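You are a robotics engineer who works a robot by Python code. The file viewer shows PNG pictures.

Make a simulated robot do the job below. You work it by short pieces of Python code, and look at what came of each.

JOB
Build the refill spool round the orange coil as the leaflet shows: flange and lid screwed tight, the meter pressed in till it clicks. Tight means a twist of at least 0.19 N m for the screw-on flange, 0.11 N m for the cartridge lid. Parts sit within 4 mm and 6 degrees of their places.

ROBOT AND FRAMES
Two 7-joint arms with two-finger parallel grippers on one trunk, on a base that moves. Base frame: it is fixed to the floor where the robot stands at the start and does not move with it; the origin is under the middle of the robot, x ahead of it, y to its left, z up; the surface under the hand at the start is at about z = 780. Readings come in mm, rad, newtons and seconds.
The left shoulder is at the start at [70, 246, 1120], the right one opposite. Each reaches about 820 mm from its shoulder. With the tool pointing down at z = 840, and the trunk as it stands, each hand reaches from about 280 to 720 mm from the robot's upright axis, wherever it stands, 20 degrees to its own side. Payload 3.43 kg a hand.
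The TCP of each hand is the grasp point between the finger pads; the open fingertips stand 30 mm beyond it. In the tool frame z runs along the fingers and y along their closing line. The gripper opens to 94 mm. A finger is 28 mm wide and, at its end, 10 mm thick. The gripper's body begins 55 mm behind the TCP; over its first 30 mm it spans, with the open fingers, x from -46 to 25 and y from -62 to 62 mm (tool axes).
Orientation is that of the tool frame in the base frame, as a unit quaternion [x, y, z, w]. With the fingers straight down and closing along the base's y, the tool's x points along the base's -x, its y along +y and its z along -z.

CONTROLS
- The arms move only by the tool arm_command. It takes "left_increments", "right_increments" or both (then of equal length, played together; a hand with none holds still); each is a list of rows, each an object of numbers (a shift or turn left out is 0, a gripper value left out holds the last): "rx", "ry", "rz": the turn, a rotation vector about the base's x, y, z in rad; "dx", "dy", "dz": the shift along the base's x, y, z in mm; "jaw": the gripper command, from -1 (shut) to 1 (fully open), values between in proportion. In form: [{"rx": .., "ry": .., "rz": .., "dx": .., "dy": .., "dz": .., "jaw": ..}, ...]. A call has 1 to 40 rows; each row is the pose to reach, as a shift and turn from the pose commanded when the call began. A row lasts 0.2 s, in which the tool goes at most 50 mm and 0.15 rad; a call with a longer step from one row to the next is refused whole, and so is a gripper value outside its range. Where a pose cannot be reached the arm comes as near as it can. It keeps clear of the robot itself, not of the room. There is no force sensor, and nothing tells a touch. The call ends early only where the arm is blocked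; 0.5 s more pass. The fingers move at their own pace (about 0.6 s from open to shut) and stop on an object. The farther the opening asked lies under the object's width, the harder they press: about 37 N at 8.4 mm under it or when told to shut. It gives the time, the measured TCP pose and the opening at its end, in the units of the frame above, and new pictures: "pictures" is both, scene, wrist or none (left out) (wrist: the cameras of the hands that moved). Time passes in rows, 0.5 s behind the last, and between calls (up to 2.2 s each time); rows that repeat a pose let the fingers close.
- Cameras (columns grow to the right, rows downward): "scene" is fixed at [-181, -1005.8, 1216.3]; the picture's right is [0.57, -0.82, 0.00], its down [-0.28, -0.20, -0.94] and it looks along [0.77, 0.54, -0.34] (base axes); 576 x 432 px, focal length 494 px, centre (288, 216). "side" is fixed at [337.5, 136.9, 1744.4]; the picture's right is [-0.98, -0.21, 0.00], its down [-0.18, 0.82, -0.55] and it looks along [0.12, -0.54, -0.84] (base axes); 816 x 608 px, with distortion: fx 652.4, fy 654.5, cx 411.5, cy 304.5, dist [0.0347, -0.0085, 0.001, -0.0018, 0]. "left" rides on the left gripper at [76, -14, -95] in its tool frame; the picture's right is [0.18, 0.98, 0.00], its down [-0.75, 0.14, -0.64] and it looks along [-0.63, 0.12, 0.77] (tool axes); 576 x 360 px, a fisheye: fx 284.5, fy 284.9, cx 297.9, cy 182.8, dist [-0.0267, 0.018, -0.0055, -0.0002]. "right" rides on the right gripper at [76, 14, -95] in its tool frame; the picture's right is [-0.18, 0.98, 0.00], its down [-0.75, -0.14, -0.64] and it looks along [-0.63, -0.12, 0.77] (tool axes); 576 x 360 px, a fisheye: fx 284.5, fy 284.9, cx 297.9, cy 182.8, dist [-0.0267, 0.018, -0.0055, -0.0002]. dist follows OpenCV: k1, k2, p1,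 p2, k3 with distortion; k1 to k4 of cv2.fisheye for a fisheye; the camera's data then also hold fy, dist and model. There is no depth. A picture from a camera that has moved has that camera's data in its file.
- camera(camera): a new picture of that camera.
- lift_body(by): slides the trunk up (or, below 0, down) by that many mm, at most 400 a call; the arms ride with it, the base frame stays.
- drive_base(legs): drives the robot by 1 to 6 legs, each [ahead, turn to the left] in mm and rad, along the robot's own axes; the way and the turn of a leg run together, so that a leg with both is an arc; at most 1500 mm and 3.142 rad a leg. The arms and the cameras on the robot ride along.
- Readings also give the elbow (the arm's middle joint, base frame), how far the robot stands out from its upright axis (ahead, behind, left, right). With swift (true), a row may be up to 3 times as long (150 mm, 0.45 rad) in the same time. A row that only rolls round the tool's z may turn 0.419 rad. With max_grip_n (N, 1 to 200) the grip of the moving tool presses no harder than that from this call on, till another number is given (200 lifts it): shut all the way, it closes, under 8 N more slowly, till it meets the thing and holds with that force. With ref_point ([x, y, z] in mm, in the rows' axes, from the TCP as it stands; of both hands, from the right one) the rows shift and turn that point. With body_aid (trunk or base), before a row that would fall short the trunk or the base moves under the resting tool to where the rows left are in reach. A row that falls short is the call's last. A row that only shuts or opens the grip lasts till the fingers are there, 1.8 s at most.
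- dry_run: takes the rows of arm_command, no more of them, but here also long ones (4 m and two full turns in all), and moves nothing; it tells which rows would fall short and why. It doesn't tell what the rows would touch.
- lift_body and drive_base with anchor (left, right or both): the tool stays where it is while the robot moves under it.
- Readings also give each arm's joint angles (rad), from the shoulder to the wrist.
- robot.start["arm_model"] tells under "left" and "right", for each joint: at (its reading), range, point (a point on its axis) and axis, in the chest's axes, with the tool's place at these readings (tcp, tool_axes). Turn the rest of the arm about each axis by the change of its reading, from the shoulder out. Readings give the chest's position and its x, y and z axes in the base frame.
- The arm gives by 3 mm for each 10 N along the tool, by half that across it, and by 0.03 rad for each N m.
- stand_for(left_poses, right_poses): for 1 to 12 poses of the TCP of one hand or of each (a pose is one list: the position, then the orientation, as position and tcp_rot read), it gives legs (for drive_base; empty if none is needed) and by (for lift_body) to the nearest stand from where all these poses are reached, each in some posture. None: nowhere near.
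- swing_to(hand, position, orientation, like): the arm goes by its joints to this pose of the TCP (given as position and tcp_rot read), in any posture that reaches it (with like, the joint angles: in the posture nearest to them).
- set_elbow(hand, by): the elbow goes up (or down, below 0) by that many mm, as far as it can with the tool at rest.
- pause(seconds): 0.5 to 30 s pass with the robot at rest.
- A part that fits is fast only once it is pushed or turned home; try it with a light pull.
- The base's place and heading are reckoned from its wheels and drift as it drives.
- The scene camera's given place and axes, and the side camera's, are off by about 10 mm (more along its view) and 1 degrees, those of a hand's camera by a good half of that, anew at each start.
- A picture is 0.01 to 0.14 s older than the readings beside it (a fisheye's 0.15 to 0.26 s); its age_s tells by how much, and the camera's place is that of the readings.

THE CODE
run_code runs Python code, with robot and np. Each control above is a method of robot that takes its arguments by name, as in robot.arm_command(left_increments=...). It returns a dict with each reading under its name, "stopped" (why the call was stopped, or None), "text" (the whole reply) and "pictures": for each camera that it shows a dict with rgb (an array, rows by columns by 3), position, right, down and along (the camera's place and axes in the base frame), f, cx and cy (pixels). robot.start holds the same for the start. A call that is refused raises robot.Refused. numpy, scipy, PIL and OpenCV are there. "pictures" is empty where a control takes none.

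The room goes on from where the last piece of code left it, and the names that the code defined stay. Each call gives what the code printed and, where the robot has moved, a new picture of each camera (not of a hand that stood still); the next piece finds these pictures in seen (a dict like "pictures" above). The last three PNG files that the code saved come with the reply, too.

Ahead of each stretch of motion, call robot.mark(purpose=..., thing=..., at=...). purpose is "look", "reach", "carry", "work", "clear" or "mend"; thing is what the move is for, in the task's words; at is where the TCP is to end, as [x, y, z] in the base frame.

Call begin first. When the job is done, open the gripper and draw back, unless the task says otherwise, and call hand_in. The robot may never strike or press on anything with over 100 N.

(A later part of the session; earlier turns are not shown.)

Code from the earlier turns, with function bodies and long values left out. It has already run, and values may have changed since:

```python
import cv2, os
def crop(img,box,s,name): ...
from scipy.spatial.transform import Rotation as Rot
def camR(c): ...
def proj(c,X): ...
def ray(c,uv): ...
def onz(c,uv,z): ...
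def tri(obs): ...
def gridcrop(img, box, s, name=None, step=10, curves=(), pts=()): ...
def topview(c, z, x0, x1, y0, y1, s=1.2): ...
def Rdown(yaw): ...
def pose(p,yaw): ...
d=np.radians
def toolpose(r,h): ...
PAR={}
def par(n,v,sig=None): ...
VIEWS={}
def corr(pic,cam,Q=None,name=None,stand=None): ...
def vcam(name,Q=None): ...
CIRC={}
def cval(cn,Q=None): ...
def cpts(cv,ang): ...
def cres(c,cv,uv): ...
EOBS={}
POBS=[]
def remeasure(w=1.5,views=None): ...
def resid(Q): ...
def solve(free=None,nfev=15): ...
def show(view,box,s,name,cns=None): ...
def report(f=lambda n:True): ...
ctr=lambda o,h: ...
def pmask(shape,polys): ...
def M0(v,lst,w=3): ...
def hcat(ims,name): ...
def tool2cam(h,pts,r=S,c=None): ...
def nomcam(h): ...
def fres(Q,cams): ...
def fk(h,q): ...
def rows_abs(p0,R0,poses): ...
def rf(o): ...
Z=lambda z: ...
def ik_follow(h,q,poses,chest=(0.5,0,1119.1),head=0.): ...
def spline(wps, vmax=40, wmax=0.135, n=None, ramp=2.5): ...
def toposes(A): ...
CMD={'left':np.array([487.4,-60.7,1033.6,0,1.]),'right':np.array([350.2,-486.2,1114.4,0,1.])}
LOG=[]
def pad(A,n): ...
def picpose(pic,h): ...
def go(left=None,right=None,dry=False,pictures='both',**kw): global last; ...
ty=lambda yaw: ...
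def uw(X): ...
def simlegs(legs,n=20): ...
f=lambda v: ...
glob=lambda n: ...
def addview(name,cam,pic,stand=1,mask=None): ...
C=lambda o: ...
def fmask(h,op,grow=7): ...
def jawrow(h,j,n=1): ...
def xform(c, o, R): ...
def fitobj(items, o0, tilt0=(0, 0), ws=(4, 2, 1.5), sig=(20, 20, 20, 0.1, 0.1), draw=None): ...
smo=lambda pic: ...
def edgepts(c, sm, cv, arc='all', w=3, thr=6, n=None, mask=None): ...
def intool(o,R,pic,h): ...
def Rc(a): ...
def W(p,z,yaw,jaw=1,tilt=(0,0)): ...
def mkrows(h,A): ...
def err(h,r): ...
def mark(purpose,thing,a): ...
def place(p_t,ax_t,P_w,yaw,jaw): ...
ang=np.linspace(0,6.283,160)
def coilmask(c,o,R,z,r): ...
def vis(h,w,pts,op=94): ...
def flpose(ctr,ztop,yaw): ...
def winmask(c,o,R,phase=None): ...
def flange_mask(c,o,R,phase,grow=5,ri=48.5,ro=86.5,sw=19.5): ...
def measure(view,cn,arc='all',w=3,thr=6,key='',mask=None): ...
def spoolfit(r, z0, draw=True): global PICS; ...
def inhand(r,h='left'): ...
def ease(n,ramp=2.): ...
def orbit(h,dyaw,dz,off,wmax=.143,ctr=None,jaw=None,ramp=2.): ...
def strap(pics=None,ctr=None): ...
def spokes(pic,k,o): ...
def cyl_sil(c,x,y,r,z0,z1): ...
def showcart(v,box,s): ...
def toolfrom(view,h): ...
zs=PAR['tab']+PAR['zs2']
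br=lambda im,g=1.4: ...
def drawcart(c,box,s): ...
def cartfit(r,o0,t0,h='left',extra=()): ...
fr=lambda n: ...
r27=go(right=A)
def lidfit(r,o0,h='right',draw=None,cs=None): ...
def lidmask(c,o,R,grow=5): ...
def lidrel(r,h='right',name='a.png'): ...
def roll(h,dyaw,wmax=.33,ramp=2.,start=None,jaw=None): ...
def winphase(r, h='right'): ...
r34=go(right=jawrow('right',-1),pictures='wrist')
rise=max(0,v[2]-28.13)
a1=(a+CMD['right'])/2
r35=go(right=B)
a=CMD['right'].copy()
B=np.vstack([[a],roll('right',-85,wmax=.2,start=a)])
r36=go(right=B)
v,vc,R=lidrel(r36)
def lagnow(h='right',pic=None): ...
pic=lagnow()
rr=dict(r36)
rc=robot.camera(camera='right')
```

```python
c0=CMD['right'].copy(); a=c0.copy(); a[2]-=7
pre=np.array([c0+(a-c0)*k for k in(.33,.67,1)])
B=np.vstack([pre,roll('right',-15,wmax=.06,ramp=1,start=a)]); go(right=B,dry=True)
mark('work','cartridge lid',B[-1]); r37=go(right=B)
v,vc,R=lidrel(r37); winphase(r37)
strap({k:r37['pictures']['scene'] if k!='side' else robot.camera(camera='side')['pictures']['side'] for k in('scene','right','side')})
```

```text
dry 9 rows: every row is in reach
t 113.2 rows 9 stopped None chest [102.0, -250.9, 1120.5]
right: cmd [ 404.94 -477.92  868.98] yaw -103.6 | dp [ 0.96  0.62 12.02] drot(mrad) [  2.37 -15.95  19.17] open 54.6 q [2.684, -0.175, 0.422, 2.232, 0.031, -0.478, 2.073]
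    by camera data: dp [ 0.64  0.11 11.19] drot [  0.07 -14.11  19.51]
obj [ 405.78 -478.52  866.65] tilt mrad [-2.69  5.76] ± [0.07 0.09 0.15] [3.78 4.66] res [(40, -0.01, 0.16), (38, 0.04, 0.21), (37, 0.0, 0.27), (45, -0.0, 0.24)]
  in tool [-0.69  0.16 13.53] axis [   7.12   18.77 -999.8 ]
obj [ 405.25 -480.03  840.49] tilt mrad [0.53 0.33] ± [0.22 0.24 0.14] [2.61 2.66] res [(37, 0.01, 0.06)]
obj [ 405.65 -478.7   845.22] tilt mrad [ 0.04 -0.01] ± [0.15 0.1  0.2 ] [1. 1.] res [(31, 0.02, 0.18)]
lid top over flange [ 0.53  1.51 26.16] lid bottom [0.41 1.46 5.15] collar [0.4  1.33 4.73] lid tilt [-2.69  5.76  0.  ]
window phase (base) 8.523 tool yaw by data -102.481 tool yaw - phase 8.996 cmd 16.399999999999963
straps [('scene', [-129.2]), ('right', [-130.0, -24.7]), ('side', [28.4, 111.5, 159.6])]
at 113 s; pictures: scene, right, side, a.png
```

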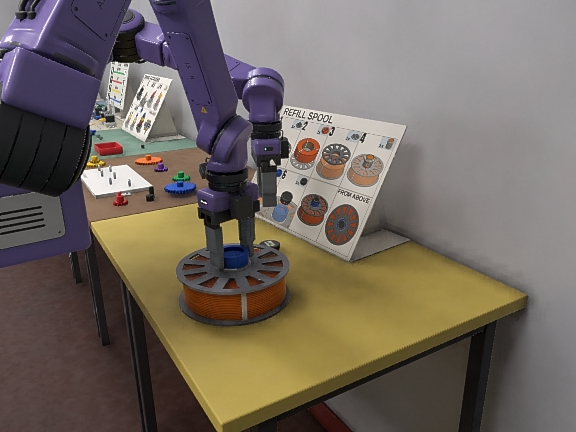

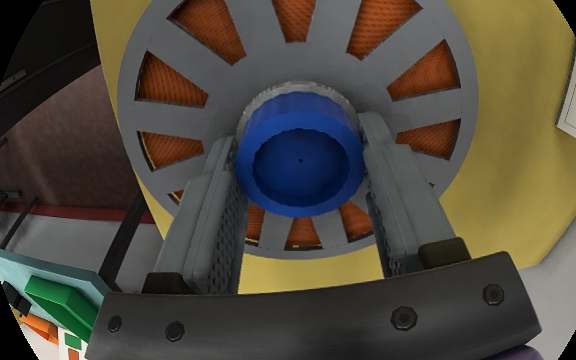

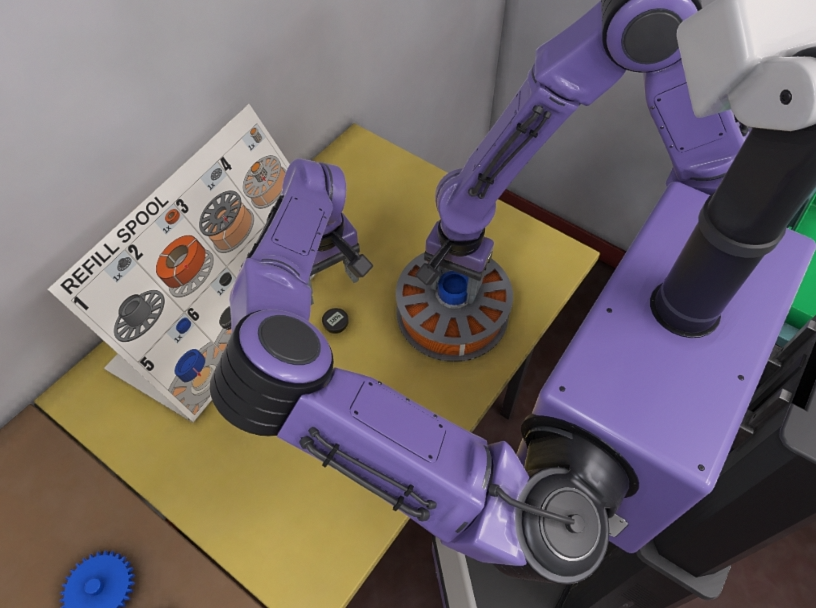

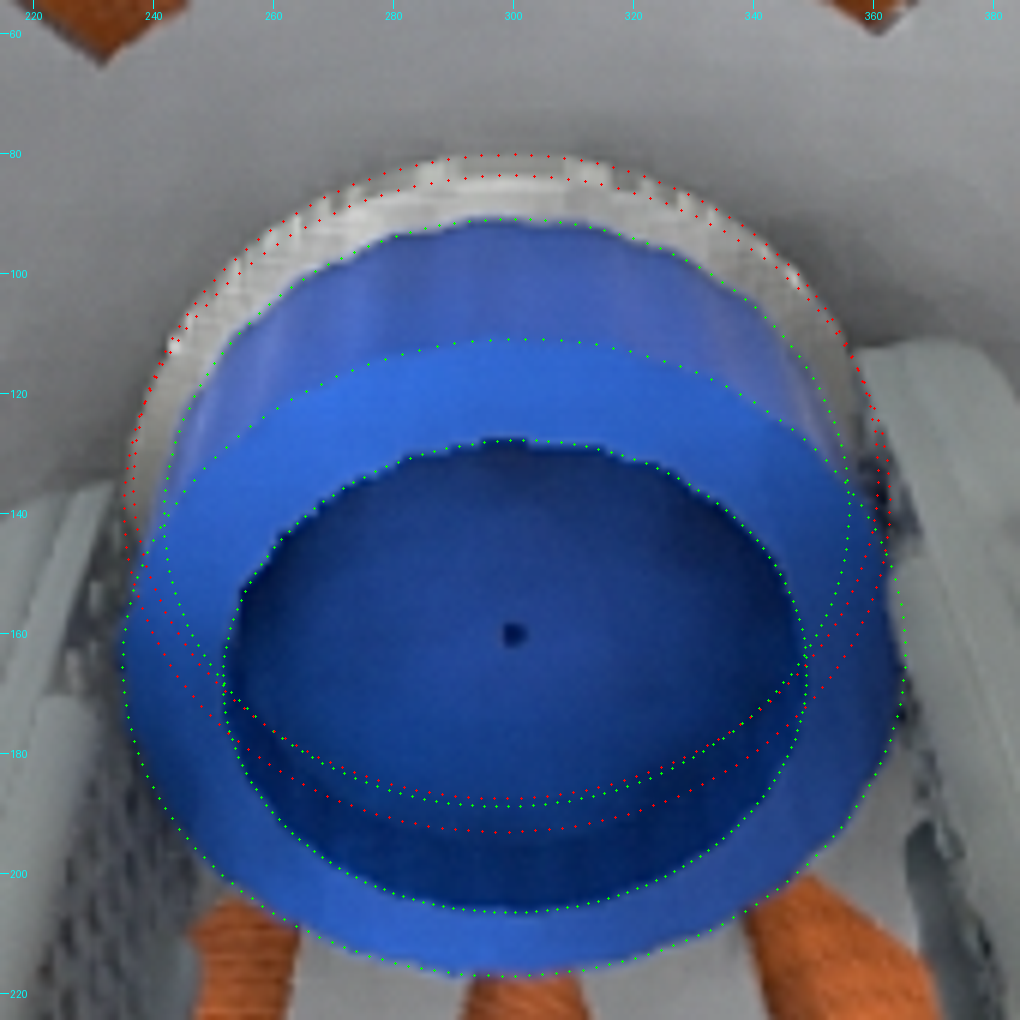

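```python
c0=CMD['right'].copy(); a=c0.copy(); a[2]+=11; a2=a.copy(); a2[4]=.7
B=np.array([c0+(a-c0)*k for k in(.35,.7,1)]+[a2,a2])
mark('clear','cartridge lid',a2); r38=go(right=B); v,vc,R=lidrel(r38); winphase(r38)
up=a2.copy(); up[2]+=45; wp=W((430,-725),965,-90,1)
A=spline([a2,up,W((418,-600),958,-96,1),wp],vmax=40); go(right=A,dry=True)
mark('clear','cartridge lid',wp); r39=go(right=A)
```

```text
t 114.4 rows 5 stopped None chest [104.8, -252.1, 1119.8]
right: cmd [ 404.94 -477.92  879.98] yaw -103.6 | dp [ 0.26 -0.28  2.12] drot(mrad) [ 4.04 -1.91  6.37] open 80.6 q [2.691, -0.175, 0.424, 2.232, 0.047, -0.496, 2.084]
    by camera data: dp [1.52 0.53 0.63] drot [ 3.97 -0.13  4.26]
obj [ 407.01 -477.47  866.7 ] tilt mrad [-2.92  4.4 ] ± [0.07 0.09 0.14] [3.93 4.66] res [(51, -0.02, 0.21), (39, 0.05, 0.17), (37, -0.02, 0.24), (45, 0.02, 0.24)]
  in tool [ 0.    0.57 13.92] axis [   7.75    2.82 -999.97]
obj [ 406.41 -478.69  840.47] tilt mrad [0.67 0.36] ± [0.22 0.25 0.14] [2.66 2.68] res [(36, 0.01, 0.08)]
obj [ 407.   -477.54  845.21] tilt mrad [ 0.05 -0.01] ± [0.12 0.11 0.2 ] [1. 1.] res [(37, -0.1, 0.44)]
lid top over flange [ 0.6   1.22 26.23] lid bottom [0.51 1.16 5.22] collar [0.59 1.15 4.74] lid tilt [-2.92  4.4   0.  ]
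window phase (base) 8.665 tool yaw by data -103.356 tool yaw - phase 7.979 cmd 16.399999999999963
dry 10 rows: every row is in reach
t 117.4 rows 10 stopped None chest [104.2, -252.9, 1119.2]
right: cmd [ 430. -725.  965.] yaw -90.0 | dp [ 0.8 -0.8 -0.1] drot(mrad) [1.41 1.41 5.66] open 93.3 q [2.724, 0.34, -0.016, 1.894, -0.143, -0.993, 1.578]
    by camera data: dp [ 0.54  0.08 -0.55] drot [1.22 3.05 2.96]
at 117 s; pictures: scene, right, side, a.png
```

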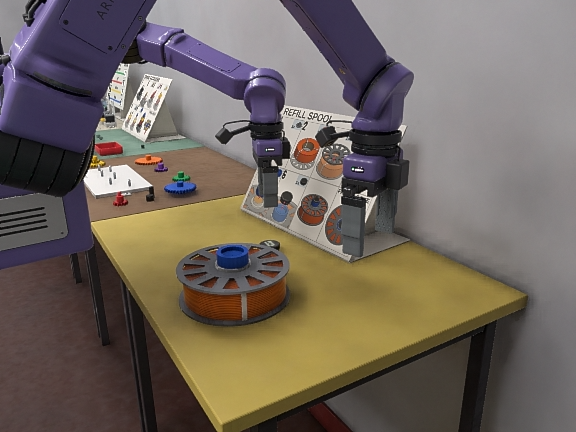

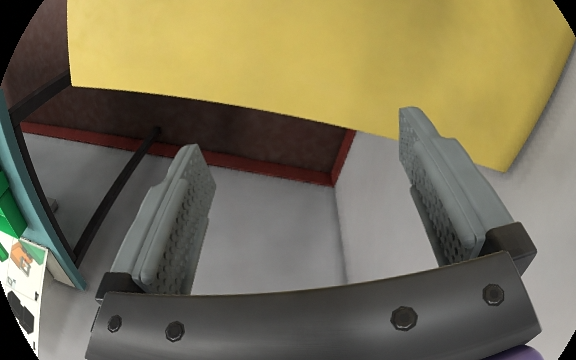

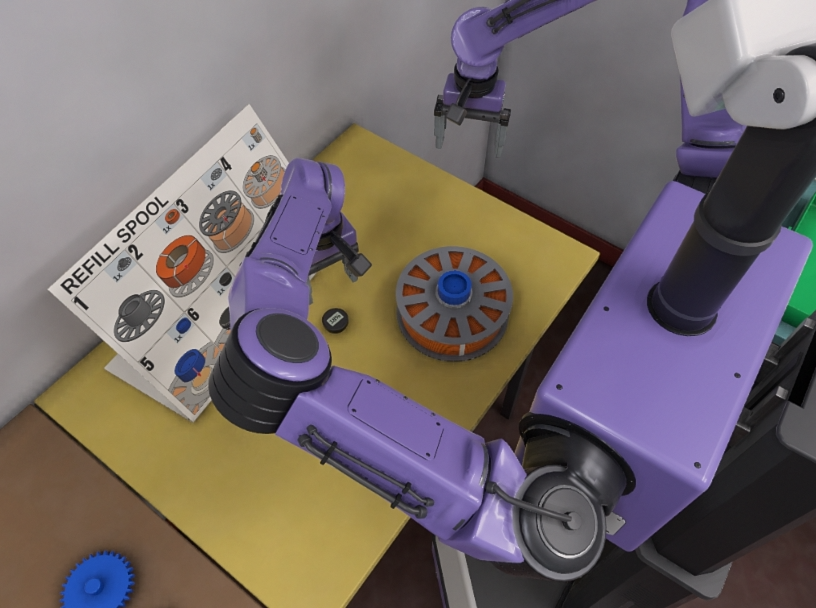

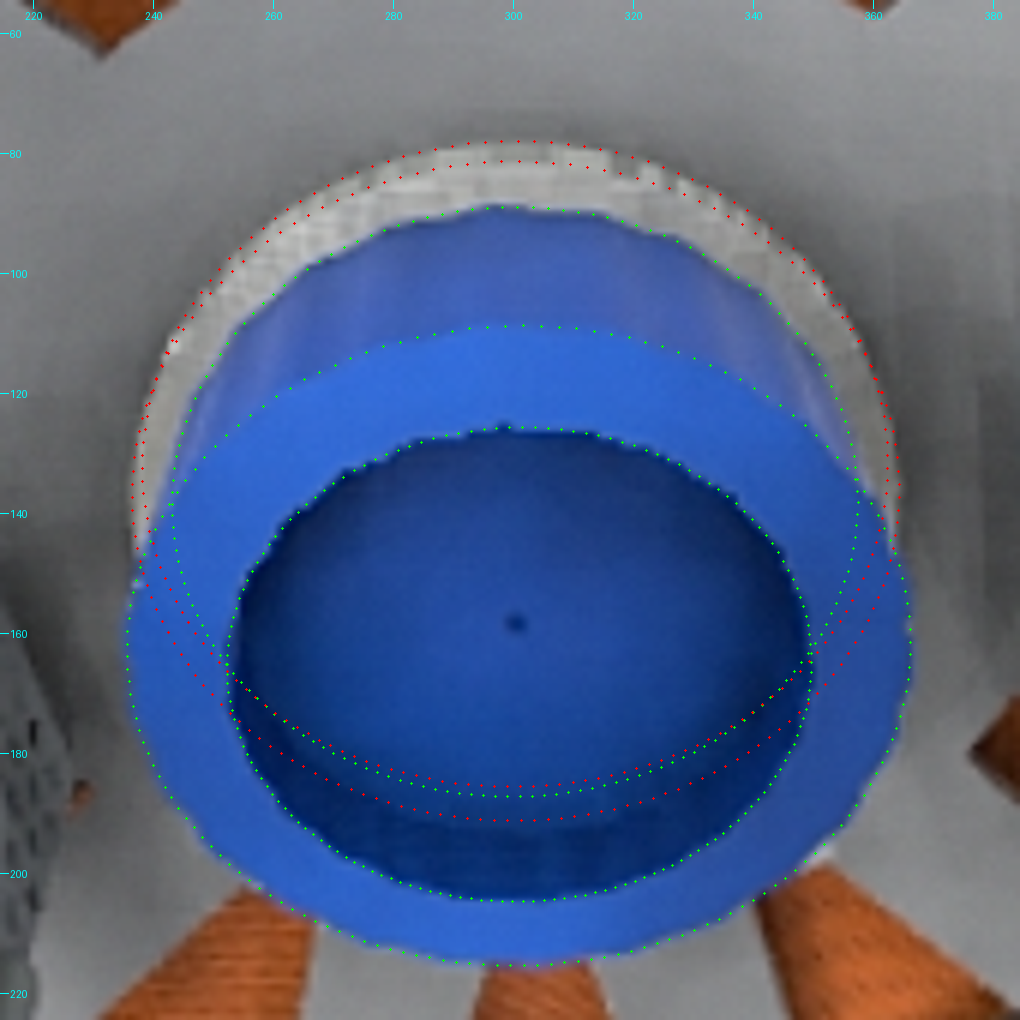

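```python
def showmet(v,s=14,prof=((15.5,22.5),(8,22.5),(8,20),(0,20))):
    c=vcam(v); x,y=PAR['met.x'],PAR['met.y']; u=proj(c,[x,y,PAR['tab']+8])[0]; k=int(np.abs(proj(c,cpts((x,y,PAR['tab']+15,23),ang))-u).max())+4
    box=(int(u[0])-k,int(u[1])-k,int(u[0])+k,int(u[1])+k); im=(np.clip(VIEWS[v]['pic']['rgb']/255.*1.3,0,1)**.55*255).astype(np.uint8)
    return gridcrop(im,box,500/(2*k),step=0,curves=[proj(c,cpts((x,y,PAR['tab']+z,r),np.linspace(0,6.283,40))) for z,r in prof]),gridcrop(im,box,500/(2*k),step=0)
ims=[showmet(v) for v in('right7','left20','scene0')]
hcat([i[0] for i in ims],'a.png'); hcat([i[1] for i in ims],'b.png')
hcat([gridcrop((np.clip(r27['pictures']['right']['rgb']/255.*1.3,0,1)**.55*255).astype(np.uint8),(0,222,40,266),14),gridcrop((np.clip(VIEWS['left26']['pic']['rgb']/255.*1.2,0,1)**.7*255).astype(np.uint8),(400,135,490,230),7)],'c.png')
```

```text
at 117 s; pictures: a.png, b.png, c.png
```

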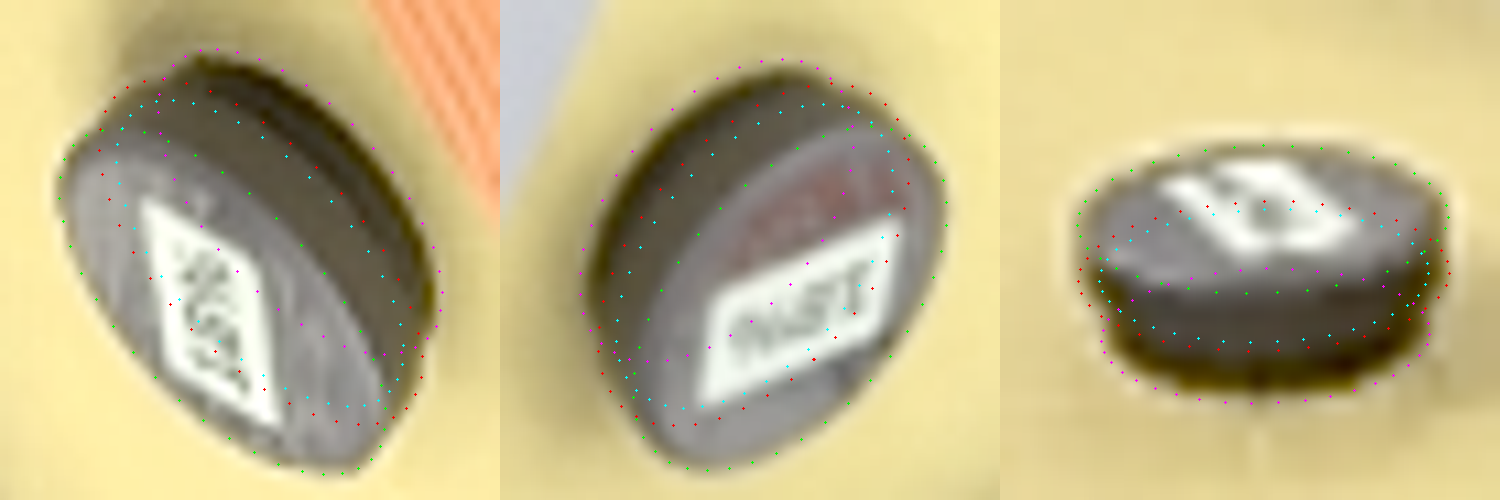

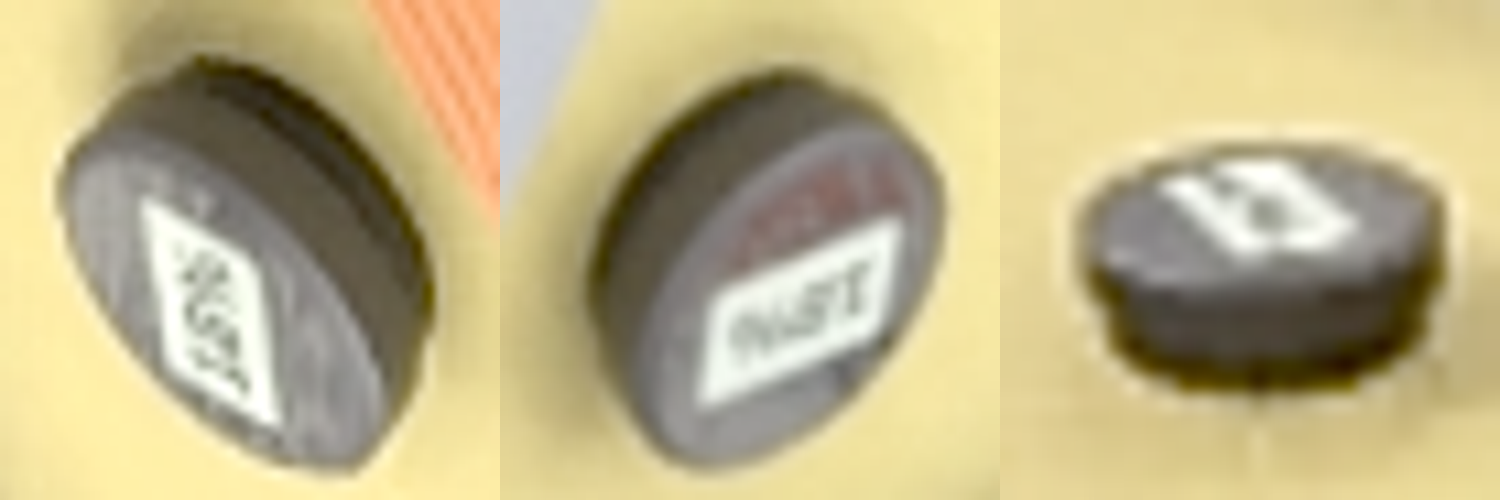

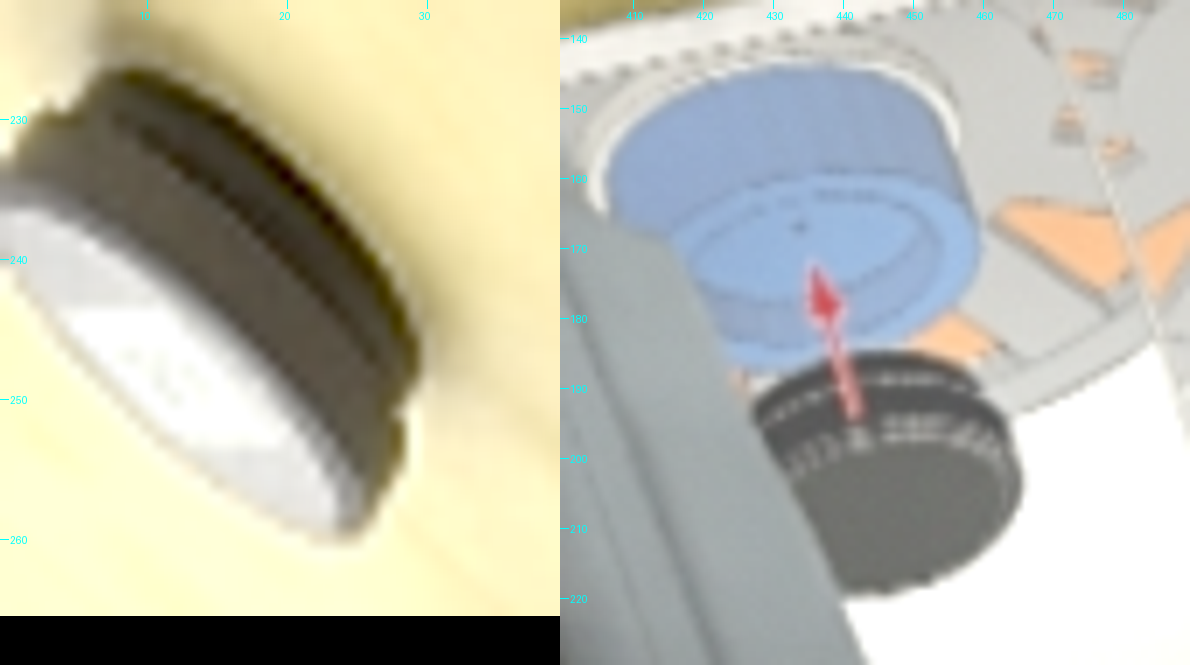

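```python
wm=W(C('met')+[-.1,-.5,0],817.8,-38,.25)
A=spline([CMD['left'],W(wm,845,-39,.25),wm],vmax=26,ramp=2.5); go(left=A,dry=True)
mark('reach','meter',wm); r40=go(left=A)
metC=[(-1,22.2,['far',1]),(-8,22.2,['near',1])]
def metfit(r,o0,name='a.png',cs=None):
    pic=r['pictures']['left']; o,R=fitobj([(corr(pic,'left'),smo(pic),fmask('left',r['left_opening'],3),cs or metC)],o0,sig=(3,3,2,.02,.02),ws=(4,2,1.5),draw=(0,(230,70,370,200),7,name)); a,ax=intool(o,R,pic,'left'); return o,R,a,ax
o,R,a,ax=metfit(r40,C('met')+Z(794.5))
```

```text
dry 7 rows: every row is in reach
t 119.4 rows 7 stopped None chest [105.2, -252.6, 1120.1]
left: cmd [ 599.11 -410.77  817.8 ] yaw -38.0 | dp [ 1.49  0.77 -0.7 ] drot(mrad) [ 3.78 -1.3   1.39] open 58.6 q [1.787, 0.199, 0.956, 1.44, 1.55, 1.243, -2.686]
    by camera data: dp [0.46 0.69 0.11] drot [ 4.9  -4.1   3.36]
obj [ 599.05 -409.91  798.13] tilt mrad [ -8.   -17.57] ± [0.2  0.13 0.42] [12.4  12.19] res [(37, -0.06, 0.09), (30, 0.05, 0.25)]
  in tool [ 0.52 -0.31 19.77] axis [  18.57    1.93 -999.83]
at 119 s; pictures: scene, left, side, a.png
```

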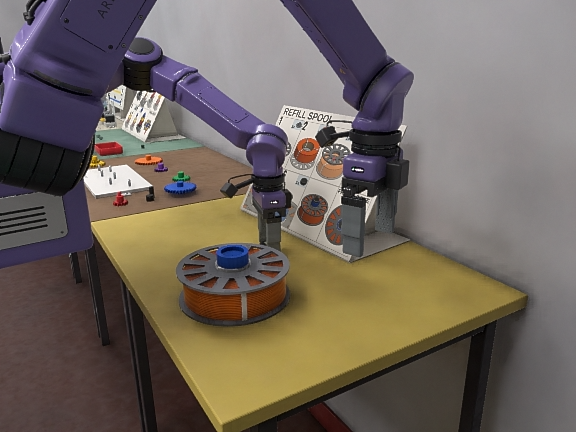

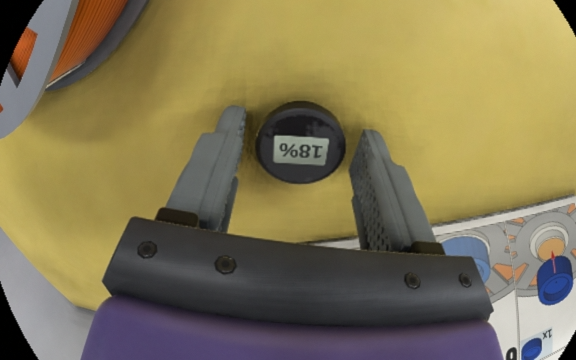

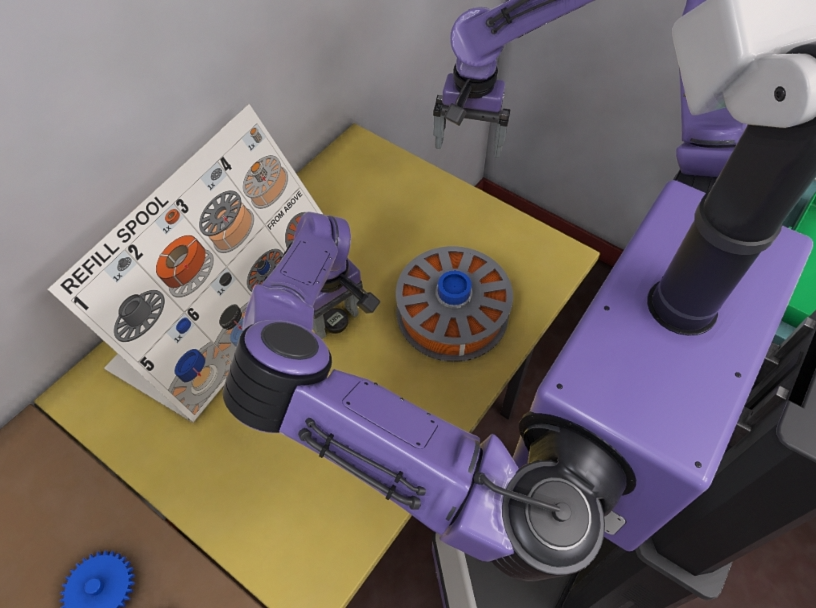

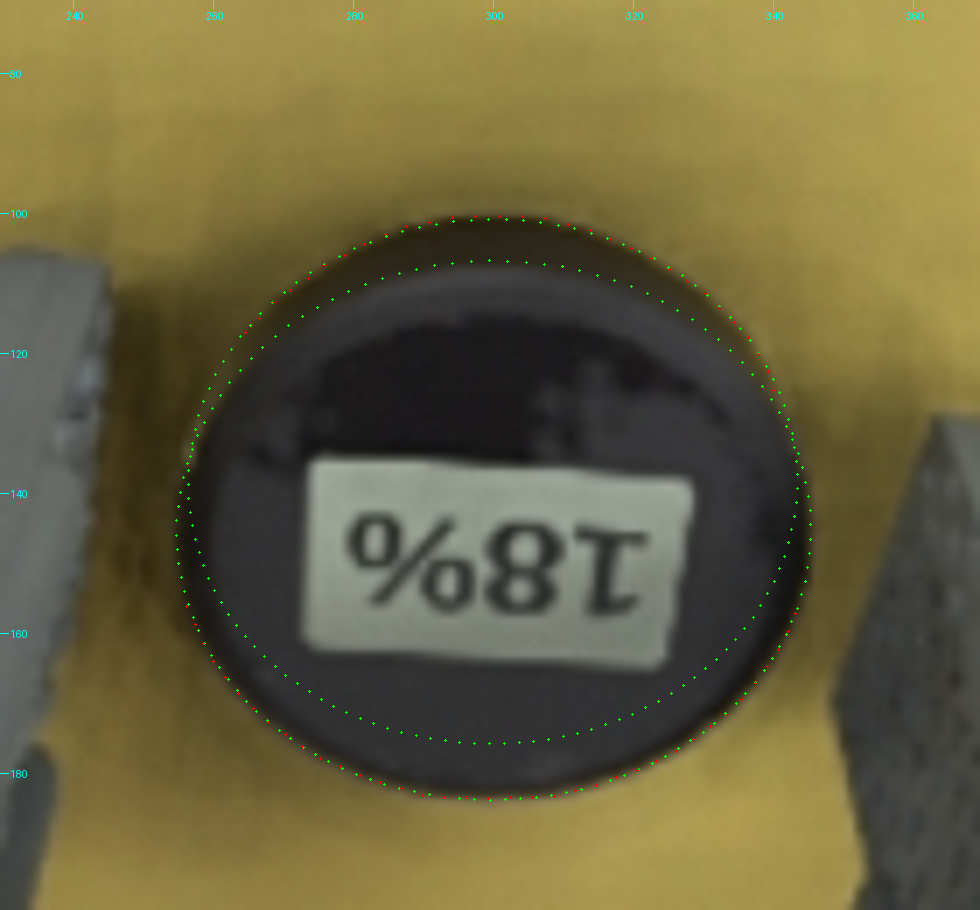

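```python
addview('left40','left',seen['left'],mask=fmask('left',58.6,3))
par('Hm1',14.5,1.5); par('Hm0',7.8,1.5); par('Rm',22.6,1); par('Hdisp',15.6,2); par('dw',13,2); par('dh',7,2); par('da',d(-35),.2); par('dcx',0,1); par('dcy',0,1)
CIRC.update(met_b1=('met',['tab','Hm1'],'Rm'),met_b0=('met',['tab','Hm0'],'Rm'))
for k in [k for k in EOBS if k[1]=='met_top']: del EOBS[k]
for v in('left40','left26','left20','right7','left2','left0','right0','side0','scene0'): M0(v,[('met_b1',['far',1])],2.5)
for v in('left40','left26'): M0(v,[('met_b0',['near',1])],2.5)
def dispc(sx,sy): return lambda Q:[Q['met.x']+Q['dcx']+sx*Q['dh']*np.cos(Q['da'])-sy*Q['dw']*np.sin(Q['da']),Q['met.y']+Q['dcy']+sx*Q['dh']*np.sin(Q['da'])+sy*Q['dw']*np.cos(Q['da']),Q['tab']+Q['Hdisp']]
def dispcorners(pic,u0,k):
    im=pic['rgb'][int(u0[1])-k:int(u0[1])+k,int(u0[0])-k:int(u0[0])+k].astype(np.float32); s=8
    b=cv2.resize(im[...,2],None,fx=s,fy=s,interpolation=cv2.INTER_CUBIC); g=cv2.resize(im[...,1],None,fx=s,fy=s,interpolation=cv2.INTER_CUBIC)
    cc=b[len(b)//2-3*s:len(b)//2+3*s,len(b)//2-3*s:len(b)//2+3*s]; th=(np.percentile(cc,85)+np.percentile(b,25))/2
    n,L,st,ce=cv2.connectedComponentsWithStats(np.uint8(b>th)); i=1+np.argmax(st[1:,4]*(np.linalg.norm(ce[1:]-len(b)/2,axis=1)<len(b)/5))
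    hull=cv2.convexHull(np.int32(np.argwhere(L==i)[:,::-1])); m=np.zeros_like(b,np.uint8); cv2.fillConvexPoly(m,hull,1)
    M=cv2.moments(m); return (np.array([M['m10'],M['m01']])/M['m00']+.5)/s-.5+[int(u0[0])-k,int(u0[1])-k]
POBS[:]=[]
dc=lambda Q:[Q['met.x']+Q['dcx'],Q['met.y']+Q['dcy'],Q['tab']+Q['Hdisp']]
for v,k in(('left40',36),('left26',22),('left20',15),('right7',16),('left2',9),('side0',10),('right0',9)):
    u=proj(vcam(v),dc(PAR))[0]; g=dispcorners(VIEWS[v]['pic'],u,k); print(v,u,g); POBS.append((v,dc,g,.4))
fr=lambda n:n.split('.')[0] in('left40','left26','met','Hm1','Hm0','Rm','Hdisp','dcx','dcy')
print(solve(fr)); remeasure(1.5,['left40','left26','left20','right7']); print(solve(fr)); report(fr)
pt,Rt=toolfrom('left40','left'); print('tool',pt,'meter top in tool',Rt.inv().apply(C('met')+Z(PAR['tab']+PAR['Hdisp'])-pt))
```

```text
left40 [299.55 146.08] [300.13 149.6 ]
left26 [299.34  78.39] [299.08  79.03]
left20 [528.64 170.59] [528.93 171.39]
right7 [ 57.49 201.92] [ 56.9  202.42]
left2 [550.41 116.96] [551.   117.22]
side0 [334.66 318.71] [334.59 318.35]
right0 [362.69 165.57] [362.64 165.87]
461.30178341580495
461.89541659092356
met.x=599.4±0.2, met.y=-410.4±0.1, left26.t0=-0.4±0.3, left26.r0=0.9±1.2, left26.t1=-0.7±0.3, left26.r1=-1.7±0.9, left26.t2=-1.0±0.3, left26.r2=-1.2±0.8, left40.t0=-0.3±0.2, left40.r0=1.1±1.4, left40.t1=-1.1±0.2, left40.r1=-0.2±1.4, left40.t2=-0.0±0.4, left40.r2=-0.0±1.5, Hm1=15.6±0.2, Hm0=7.4±0.6, Rm=22.5±0.1, Hdisp=16.5±0.3, dcx=-0.2±0.2, dcy=0.0±0.2
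tool [ 598.57 -409.9   817.15] meter top in tool [-0.99  0.01 21.73]
at 119 s; pictures: none, as the robot has not moved
```

```python
a=CMD['left'].copy(); a[:3]+=[.6,-.5,2.5]; b=a.copy(); b[4]=-1
mark('reach','meter',a); r41=go(left=np.array([a,a,b]),max_grip_n=36)
metC=[(-.8,22.5,['far',1]),(-8.6,22.5,['near',1])]
o,R,ma_t,max_t=metfit(r41,C('met')+Z(795.2))
```

```text
t 121.0 rows 3 stopped None chest [105.2, -252.6, 1120.1]
left: cmd [ 599.71 -411.27  820.3 ] yaw -38.0 | dp [ 0.09  0.17 -0.2 ] drot(mrad) [ 3.78 -1.3   1.39] open 43.8 q [1.792, 0.199, 0.958, 1.438, 1.552, 1.248, -2.69]
    by camera data: dp [ 0.77  0.68 -1.09] drot [ 7.02 -3.76  4.71]
obj [ 600.36 -410.21  794.84] tilt mrad [-5.22 -9.03] ± [0.21 0.14 0.49] [13.42 12.64] res [(27, -0.0, 0.07), (30, 0.11, 0.19)]
  in tool [ 0.3   0.03 24.37] axis [  11.67    6.45 -999.91]
at 121 s; pictures: scene, left, side, a.png
```

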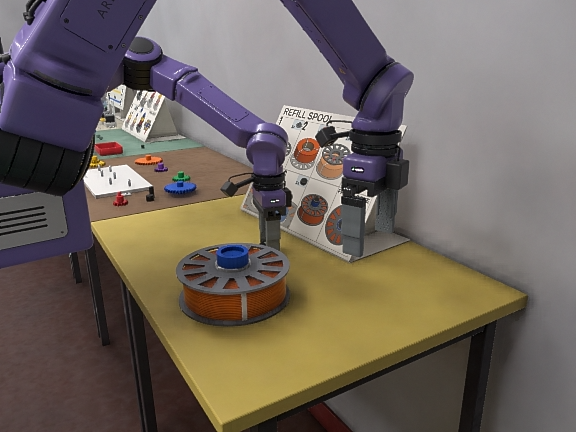

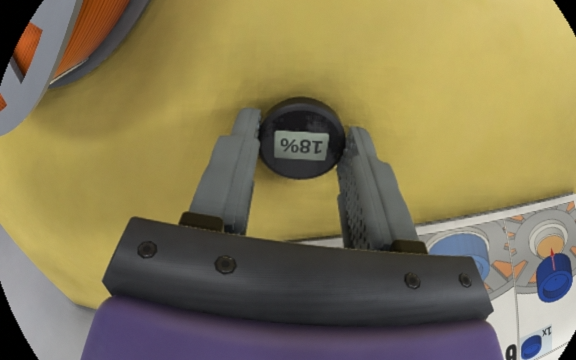

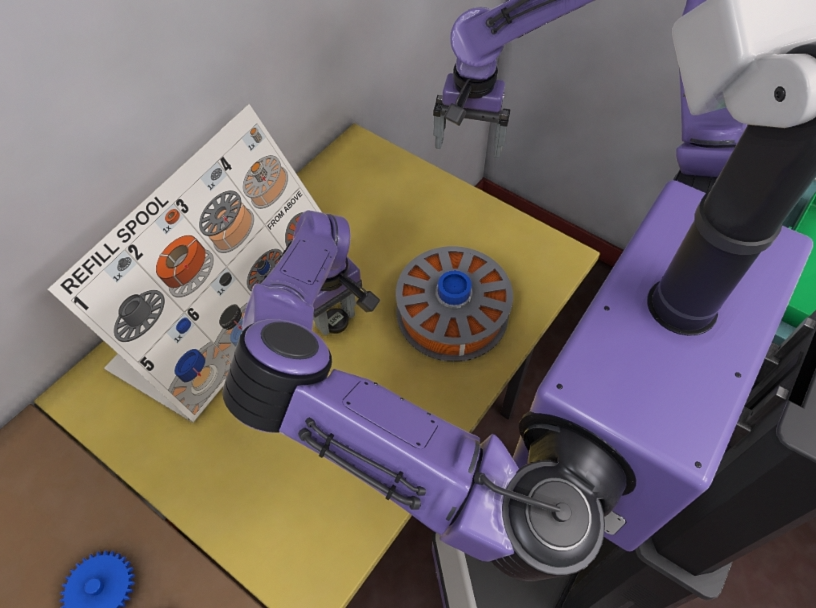

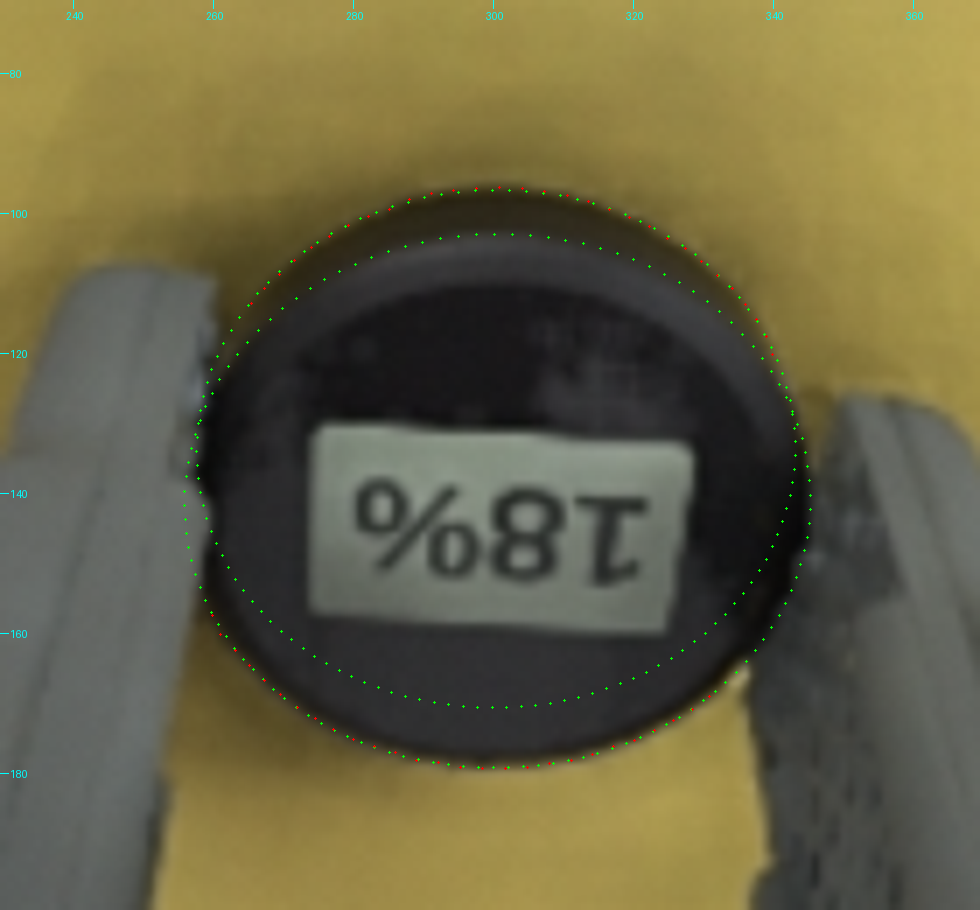

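```python
LD=C('s3')+[.6,1.2,0]; zl=zs+26.2
w=W(LD,zl+5+16.3+ma_t[2]-.3,-38,-1); w[:2]-=Rc(w).apply([ma_t[0],ma_t[1],0])[:2]; w[:2]+=[.5,-.3]
M_=C('met')
A=spline([CMD['left'],W(M_+[-4,-1,0],875,-38,-1),W(M_*.6+LD*.4,922,-38,-1),W(M_*.08+LD*.92,921,-38,-1),w],vmax=30,ramp=2.5); print(A[:,:3].round()); go(left=A,dry=True)
mark('carry','meter',w); r42=go(left=A)
def metmask(c,o,R,grow=5):
    m=np.zeros(c['rgb'].shape[:2],np.uint8); cc=xform(c,o,R)
    cv2.fillConvexPoly(m,cv2.convexHull(np.int32(np.vstack([proj(cc,cpts((0,0,z,r),ang)) for z,r in((0,22.5),(-8.6,22.5),(-16.3,20))]))),1); return cv2.dilate(m,np.ones((grow,grow),np.uint8))>0
def metrel(r,name='a.png',guess=None):
    pic=r['pictures']['left']; c=corr(pic,'left'); sm=smo(pic); m=fmask('left',r['left_opening'],5); pt,Rt=picpose(pic,'left')
    of,_=fitobj([(c,sm,m,[(0,PAR['Rf'],'all')])],C('s3')+Z(zs),sig=(3,3,3,.003,.003),ws=(4,2,1.5))
    o,R=fitobj([(c,sm,m,[(-.8,22.5,['far',1]),(-8.6,22.5,['near',(0,0,1)])])],pt+Rt.apply(ma_t) if guess is None else of+guess,sig=(3,3,2,.01,.01),ws=(3,2,1.5)); intool(o,R,pic,'left')
    ol,_=fitobj([(c,sm,m|metmask(c,o,R),[(0,27.6,['near',(0,0,-1)]),(-21,27.6,['near',(1,1,-1)]),(0,20.5,['near',(0,0,1)])])],of+[.6,1.2,26.2],sig=(2,2,.3,.002,.002),ws=(2.5,1.5))
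    print('meter top - flange',o-of,'lid top - flange',ol-of,'meter top - lid top',o-ol,'tilt',R.as_rotvec()*1000)
    gridcrop(br(pic['rgb'],1.5),(225,50,375,200),6.5,name,step=20,curves=[proj(xform(c,o,R),np.vstack([cpts((0,0,z,rr),ang) for z,rr in((-.8,22.5),(-8.6,22.5))])),proj(c,np.vstack([cpts((*ol,27.6),ang),cpts((*ol,20.5),ang),cpts((ol[0],ol[1],ol[2]-21,27.6),ang)]))])
    return o-ol,o-of
dv,df=metrel(r42)
hcat([gridcrop(br(r42['pictures']['scene']['rgb']),(205,215,260,275),11),gridcrop(br(robot.camera(camera='side')['pictures']['side']['rgb']),(425,250,485,315),10)],'b.png')
```

```text
[[ 600. -411.  826.]
 [ 599. -411.  843.]
 [ 596. -411.  872.]
 [ 582. -416.  895.]
 [ 559. -424.  911.]
 [ 534. -433.  921.]
 [ 507. -442.  922.]
 [ 480. -452.  922.]
 [ 453. -461.  922.]
 [ 426. -470.  921.]
 [ 411. -476.  916.]
 [ 406. -478.  912.]]
dry 12 rows: every row is in reach
t 123.9 rows 12 stopped None chest [105.7, -252.2, 1119.6]
left: cmd [ 406.45 -477.9   912.4 ] yaw -38.0 | dp [-0.15 -0.5  -0.7 ] drot(mrad) [ 3.78 -1.3   1.39] open 43.8 q [2.004, -0.038, 1.182, 1.712, 1.599, 1.356, -2.239]
    by camera data: dp [-1.67 -0.02 -0.93] drot [ 3.27 -4.07  3.67]
obj [ 404.41 -479.29  839.7 ] tilt mrad [-0.4   0.13] ± [0.25 0.2  0.18] [2.78 2.82] res [(37, 0.02, 0.06)]
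obj [ 402.83 -477.1   889.18] tilt mrad [  1.73 -12.29] ± [0.23 0.15 0.41] [9.   9.24] res [(26, -0.07, 0.13), (19, -0.05, 0.68)]
  in tool [ 2.06 -0.66 22.28] axis [   7.44   -3.82 -999.97]
obj [ 404.93 -478.11  865.9 ] tilt mrad [0.02 0.01] ± [0.13 0.13 0.3 ] [2. 2.] res [(34, -0.04, 0.18)]
meter top - flange [-1.57  2.19 49.48] lid top - flange [ 0.52  1.18 26.2 ] meter top - lid top [-2.1   1.01 23.28] tilt [  1.73 -12.29   0.  ]
at 124 s; pictures: scene, left, side, a.png, b.png
```

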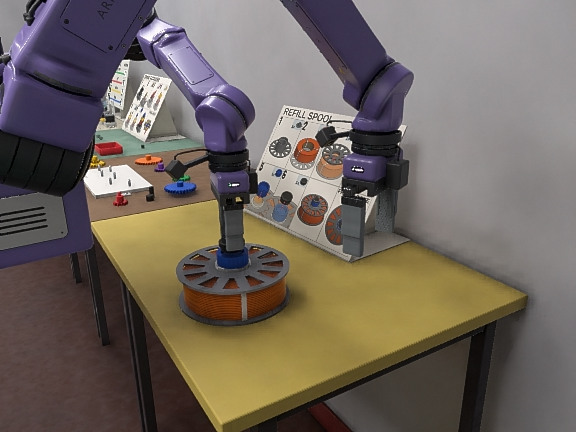

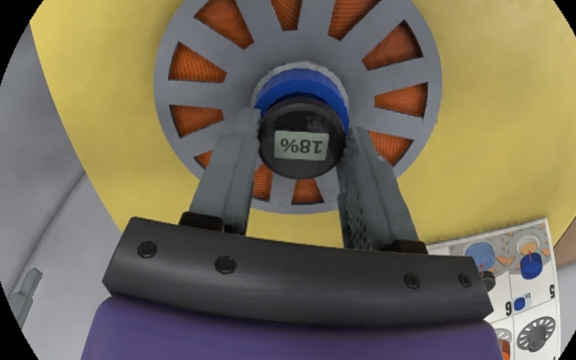

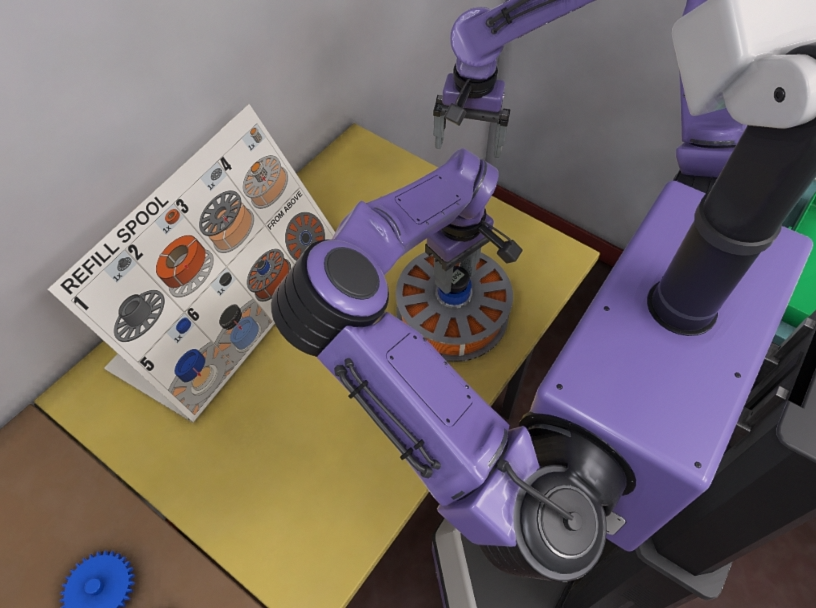

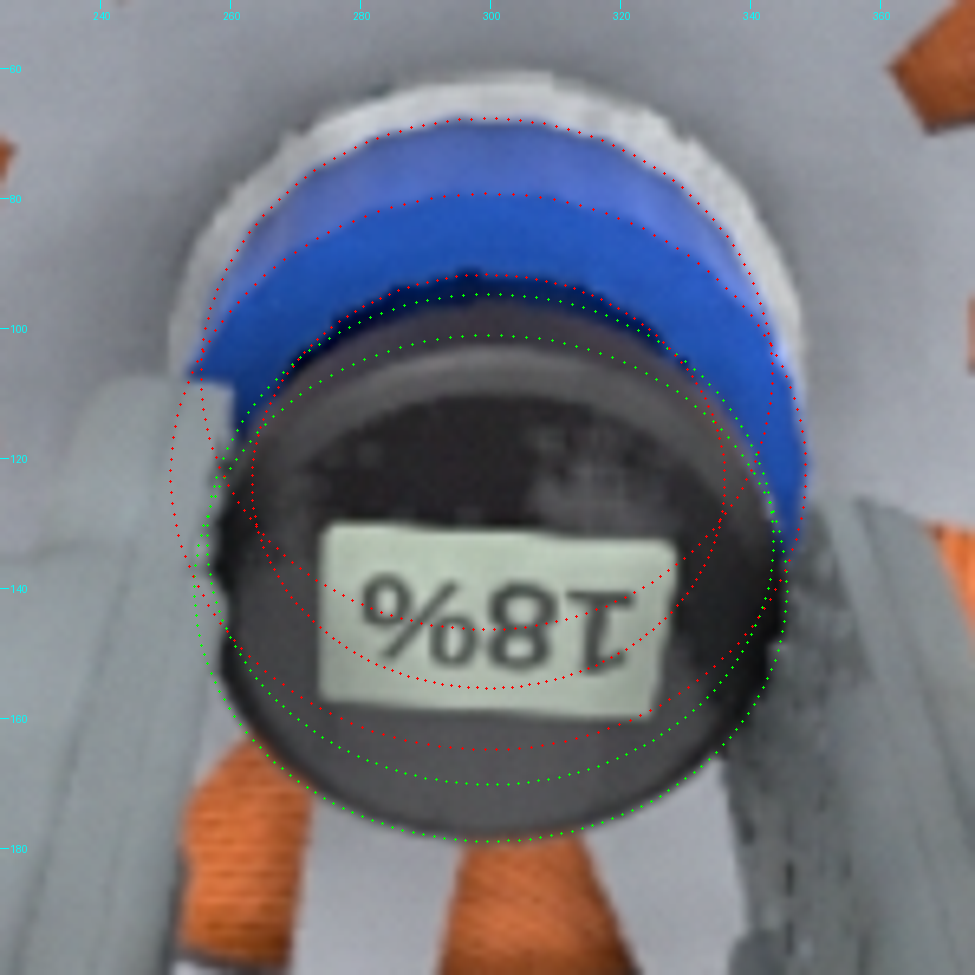

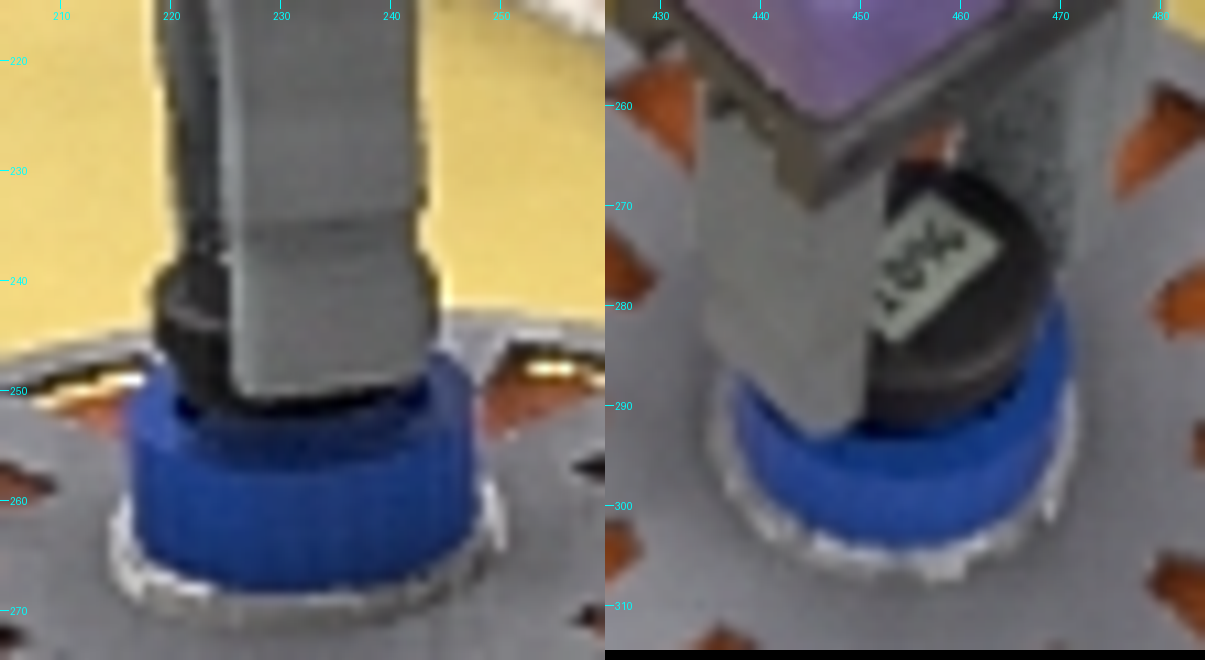

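```python
def dispcheck(r):
    pic=r['pictures']['left']; u=dispcorners(pic,(301,145),36); return u
print(dispcheck(r41),dispcheck(r42))
def metrel2(r,name='a.png'):
    pic=r['pictures']['left']; c=corr(pic,'left'); sm=smo(pic); m=fmask('left',r['left_opening'],5); pt,Rt=picpose(pic,'left')
    of,_=fitobj([(c,sm,m,[(0,PAR['Rf'],'all')])],C('s3')+Z(zs),sig=(3,3,3,.003,.003),ws=(4,2,1.5))
    o=pt+Rt.apply(ma_t); R=Rot.identity()
    ol,_=fitobj([(c,sm,m|metmask(c,o,R),[(-21,27.6,['near',(1,1,-1)])])],of+[.6,1.2,26.2],sig=(2,2,.1,.002,.002),ws=(2.5,1.5))
    print('display px',dispcheck(r),'| if unshifted in hand: meter top - flange',o-of,'lid top - flange',ol-of,'meter top - lid top',o-ol)
    gridcrop(br(pic['rgb'],1.5),(225,50,375,200),6.5,name,step=20,curves=[proj(xform(c,o,R),np.vstack([cpts((0,0,z,rr),ang) for z,rr in((-.8,22.5),(-8.6,22.5))])),proj(c,np.vstack([cpts((*ol,27.6),ang),cpts((ol[0],ol[1],ol[2]-21,27.6),ang)]))])
    hcat([gridcrop(br(r['pictures']['scene']['rgb']),(205,220,260,280),11),gridcrop(br(robot.camera(camera='side')['pictures']['side']['rgb']),(425,255,485,315),10)],'b.png')
c0=CMD['left'].copy(); a=c0.copy(); a[:3]+=[.3,-.45,-3]; b=a.copy(); b[2]=c0[2]-13.5
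mark('carry','meter',b); r43=go(left=spline([c0,a,b],vmax=3,ramp=1.5)); metrel2(r43)
```

```text
[300.62 144.74] [300.55 144.91]
t 125.5 rows 6 stopped None chest [105.4, -252.0, 1119.6]
left: cmd [ 406.75 -478.35  898.9 ] yaw -38.0 | dp [-0.15 -0.55  2.5 ] drot(mrad) [ 3.78 -1.3   3.28] open 43.8 q [1.983, -0.047, 1.166, 1.709, 1.585, 1.337, -2.225]
    by camera data: dp [-1.44  0.17  1.5 ] drot [ 4.87 -3.96  4.95]
obj [ 404.56 -478.96  840.17] tilt mrad [-0.26  0.03] ± [0.25 0.2  0.17] [2.74 2.79] res [(37, 0.01, 0.05)]
obj [ 405.02 -477.94  866.37] tilt mrad [-0.02 -0.01] ± [0.11 0.13 0.1 ] [2. 2.] res [(36, 0.01, 0.24)]
display px [300.56 144.93] | if unshifted in hand: meter top - flange [ 0.63  1.11 35.86] lid top - flange [ 0.47  1.02 26.2 ] meter top - lid top [0.17 0.09 9.66]
at 126 s; pictures: scene, left, side, a.png, b.png
```

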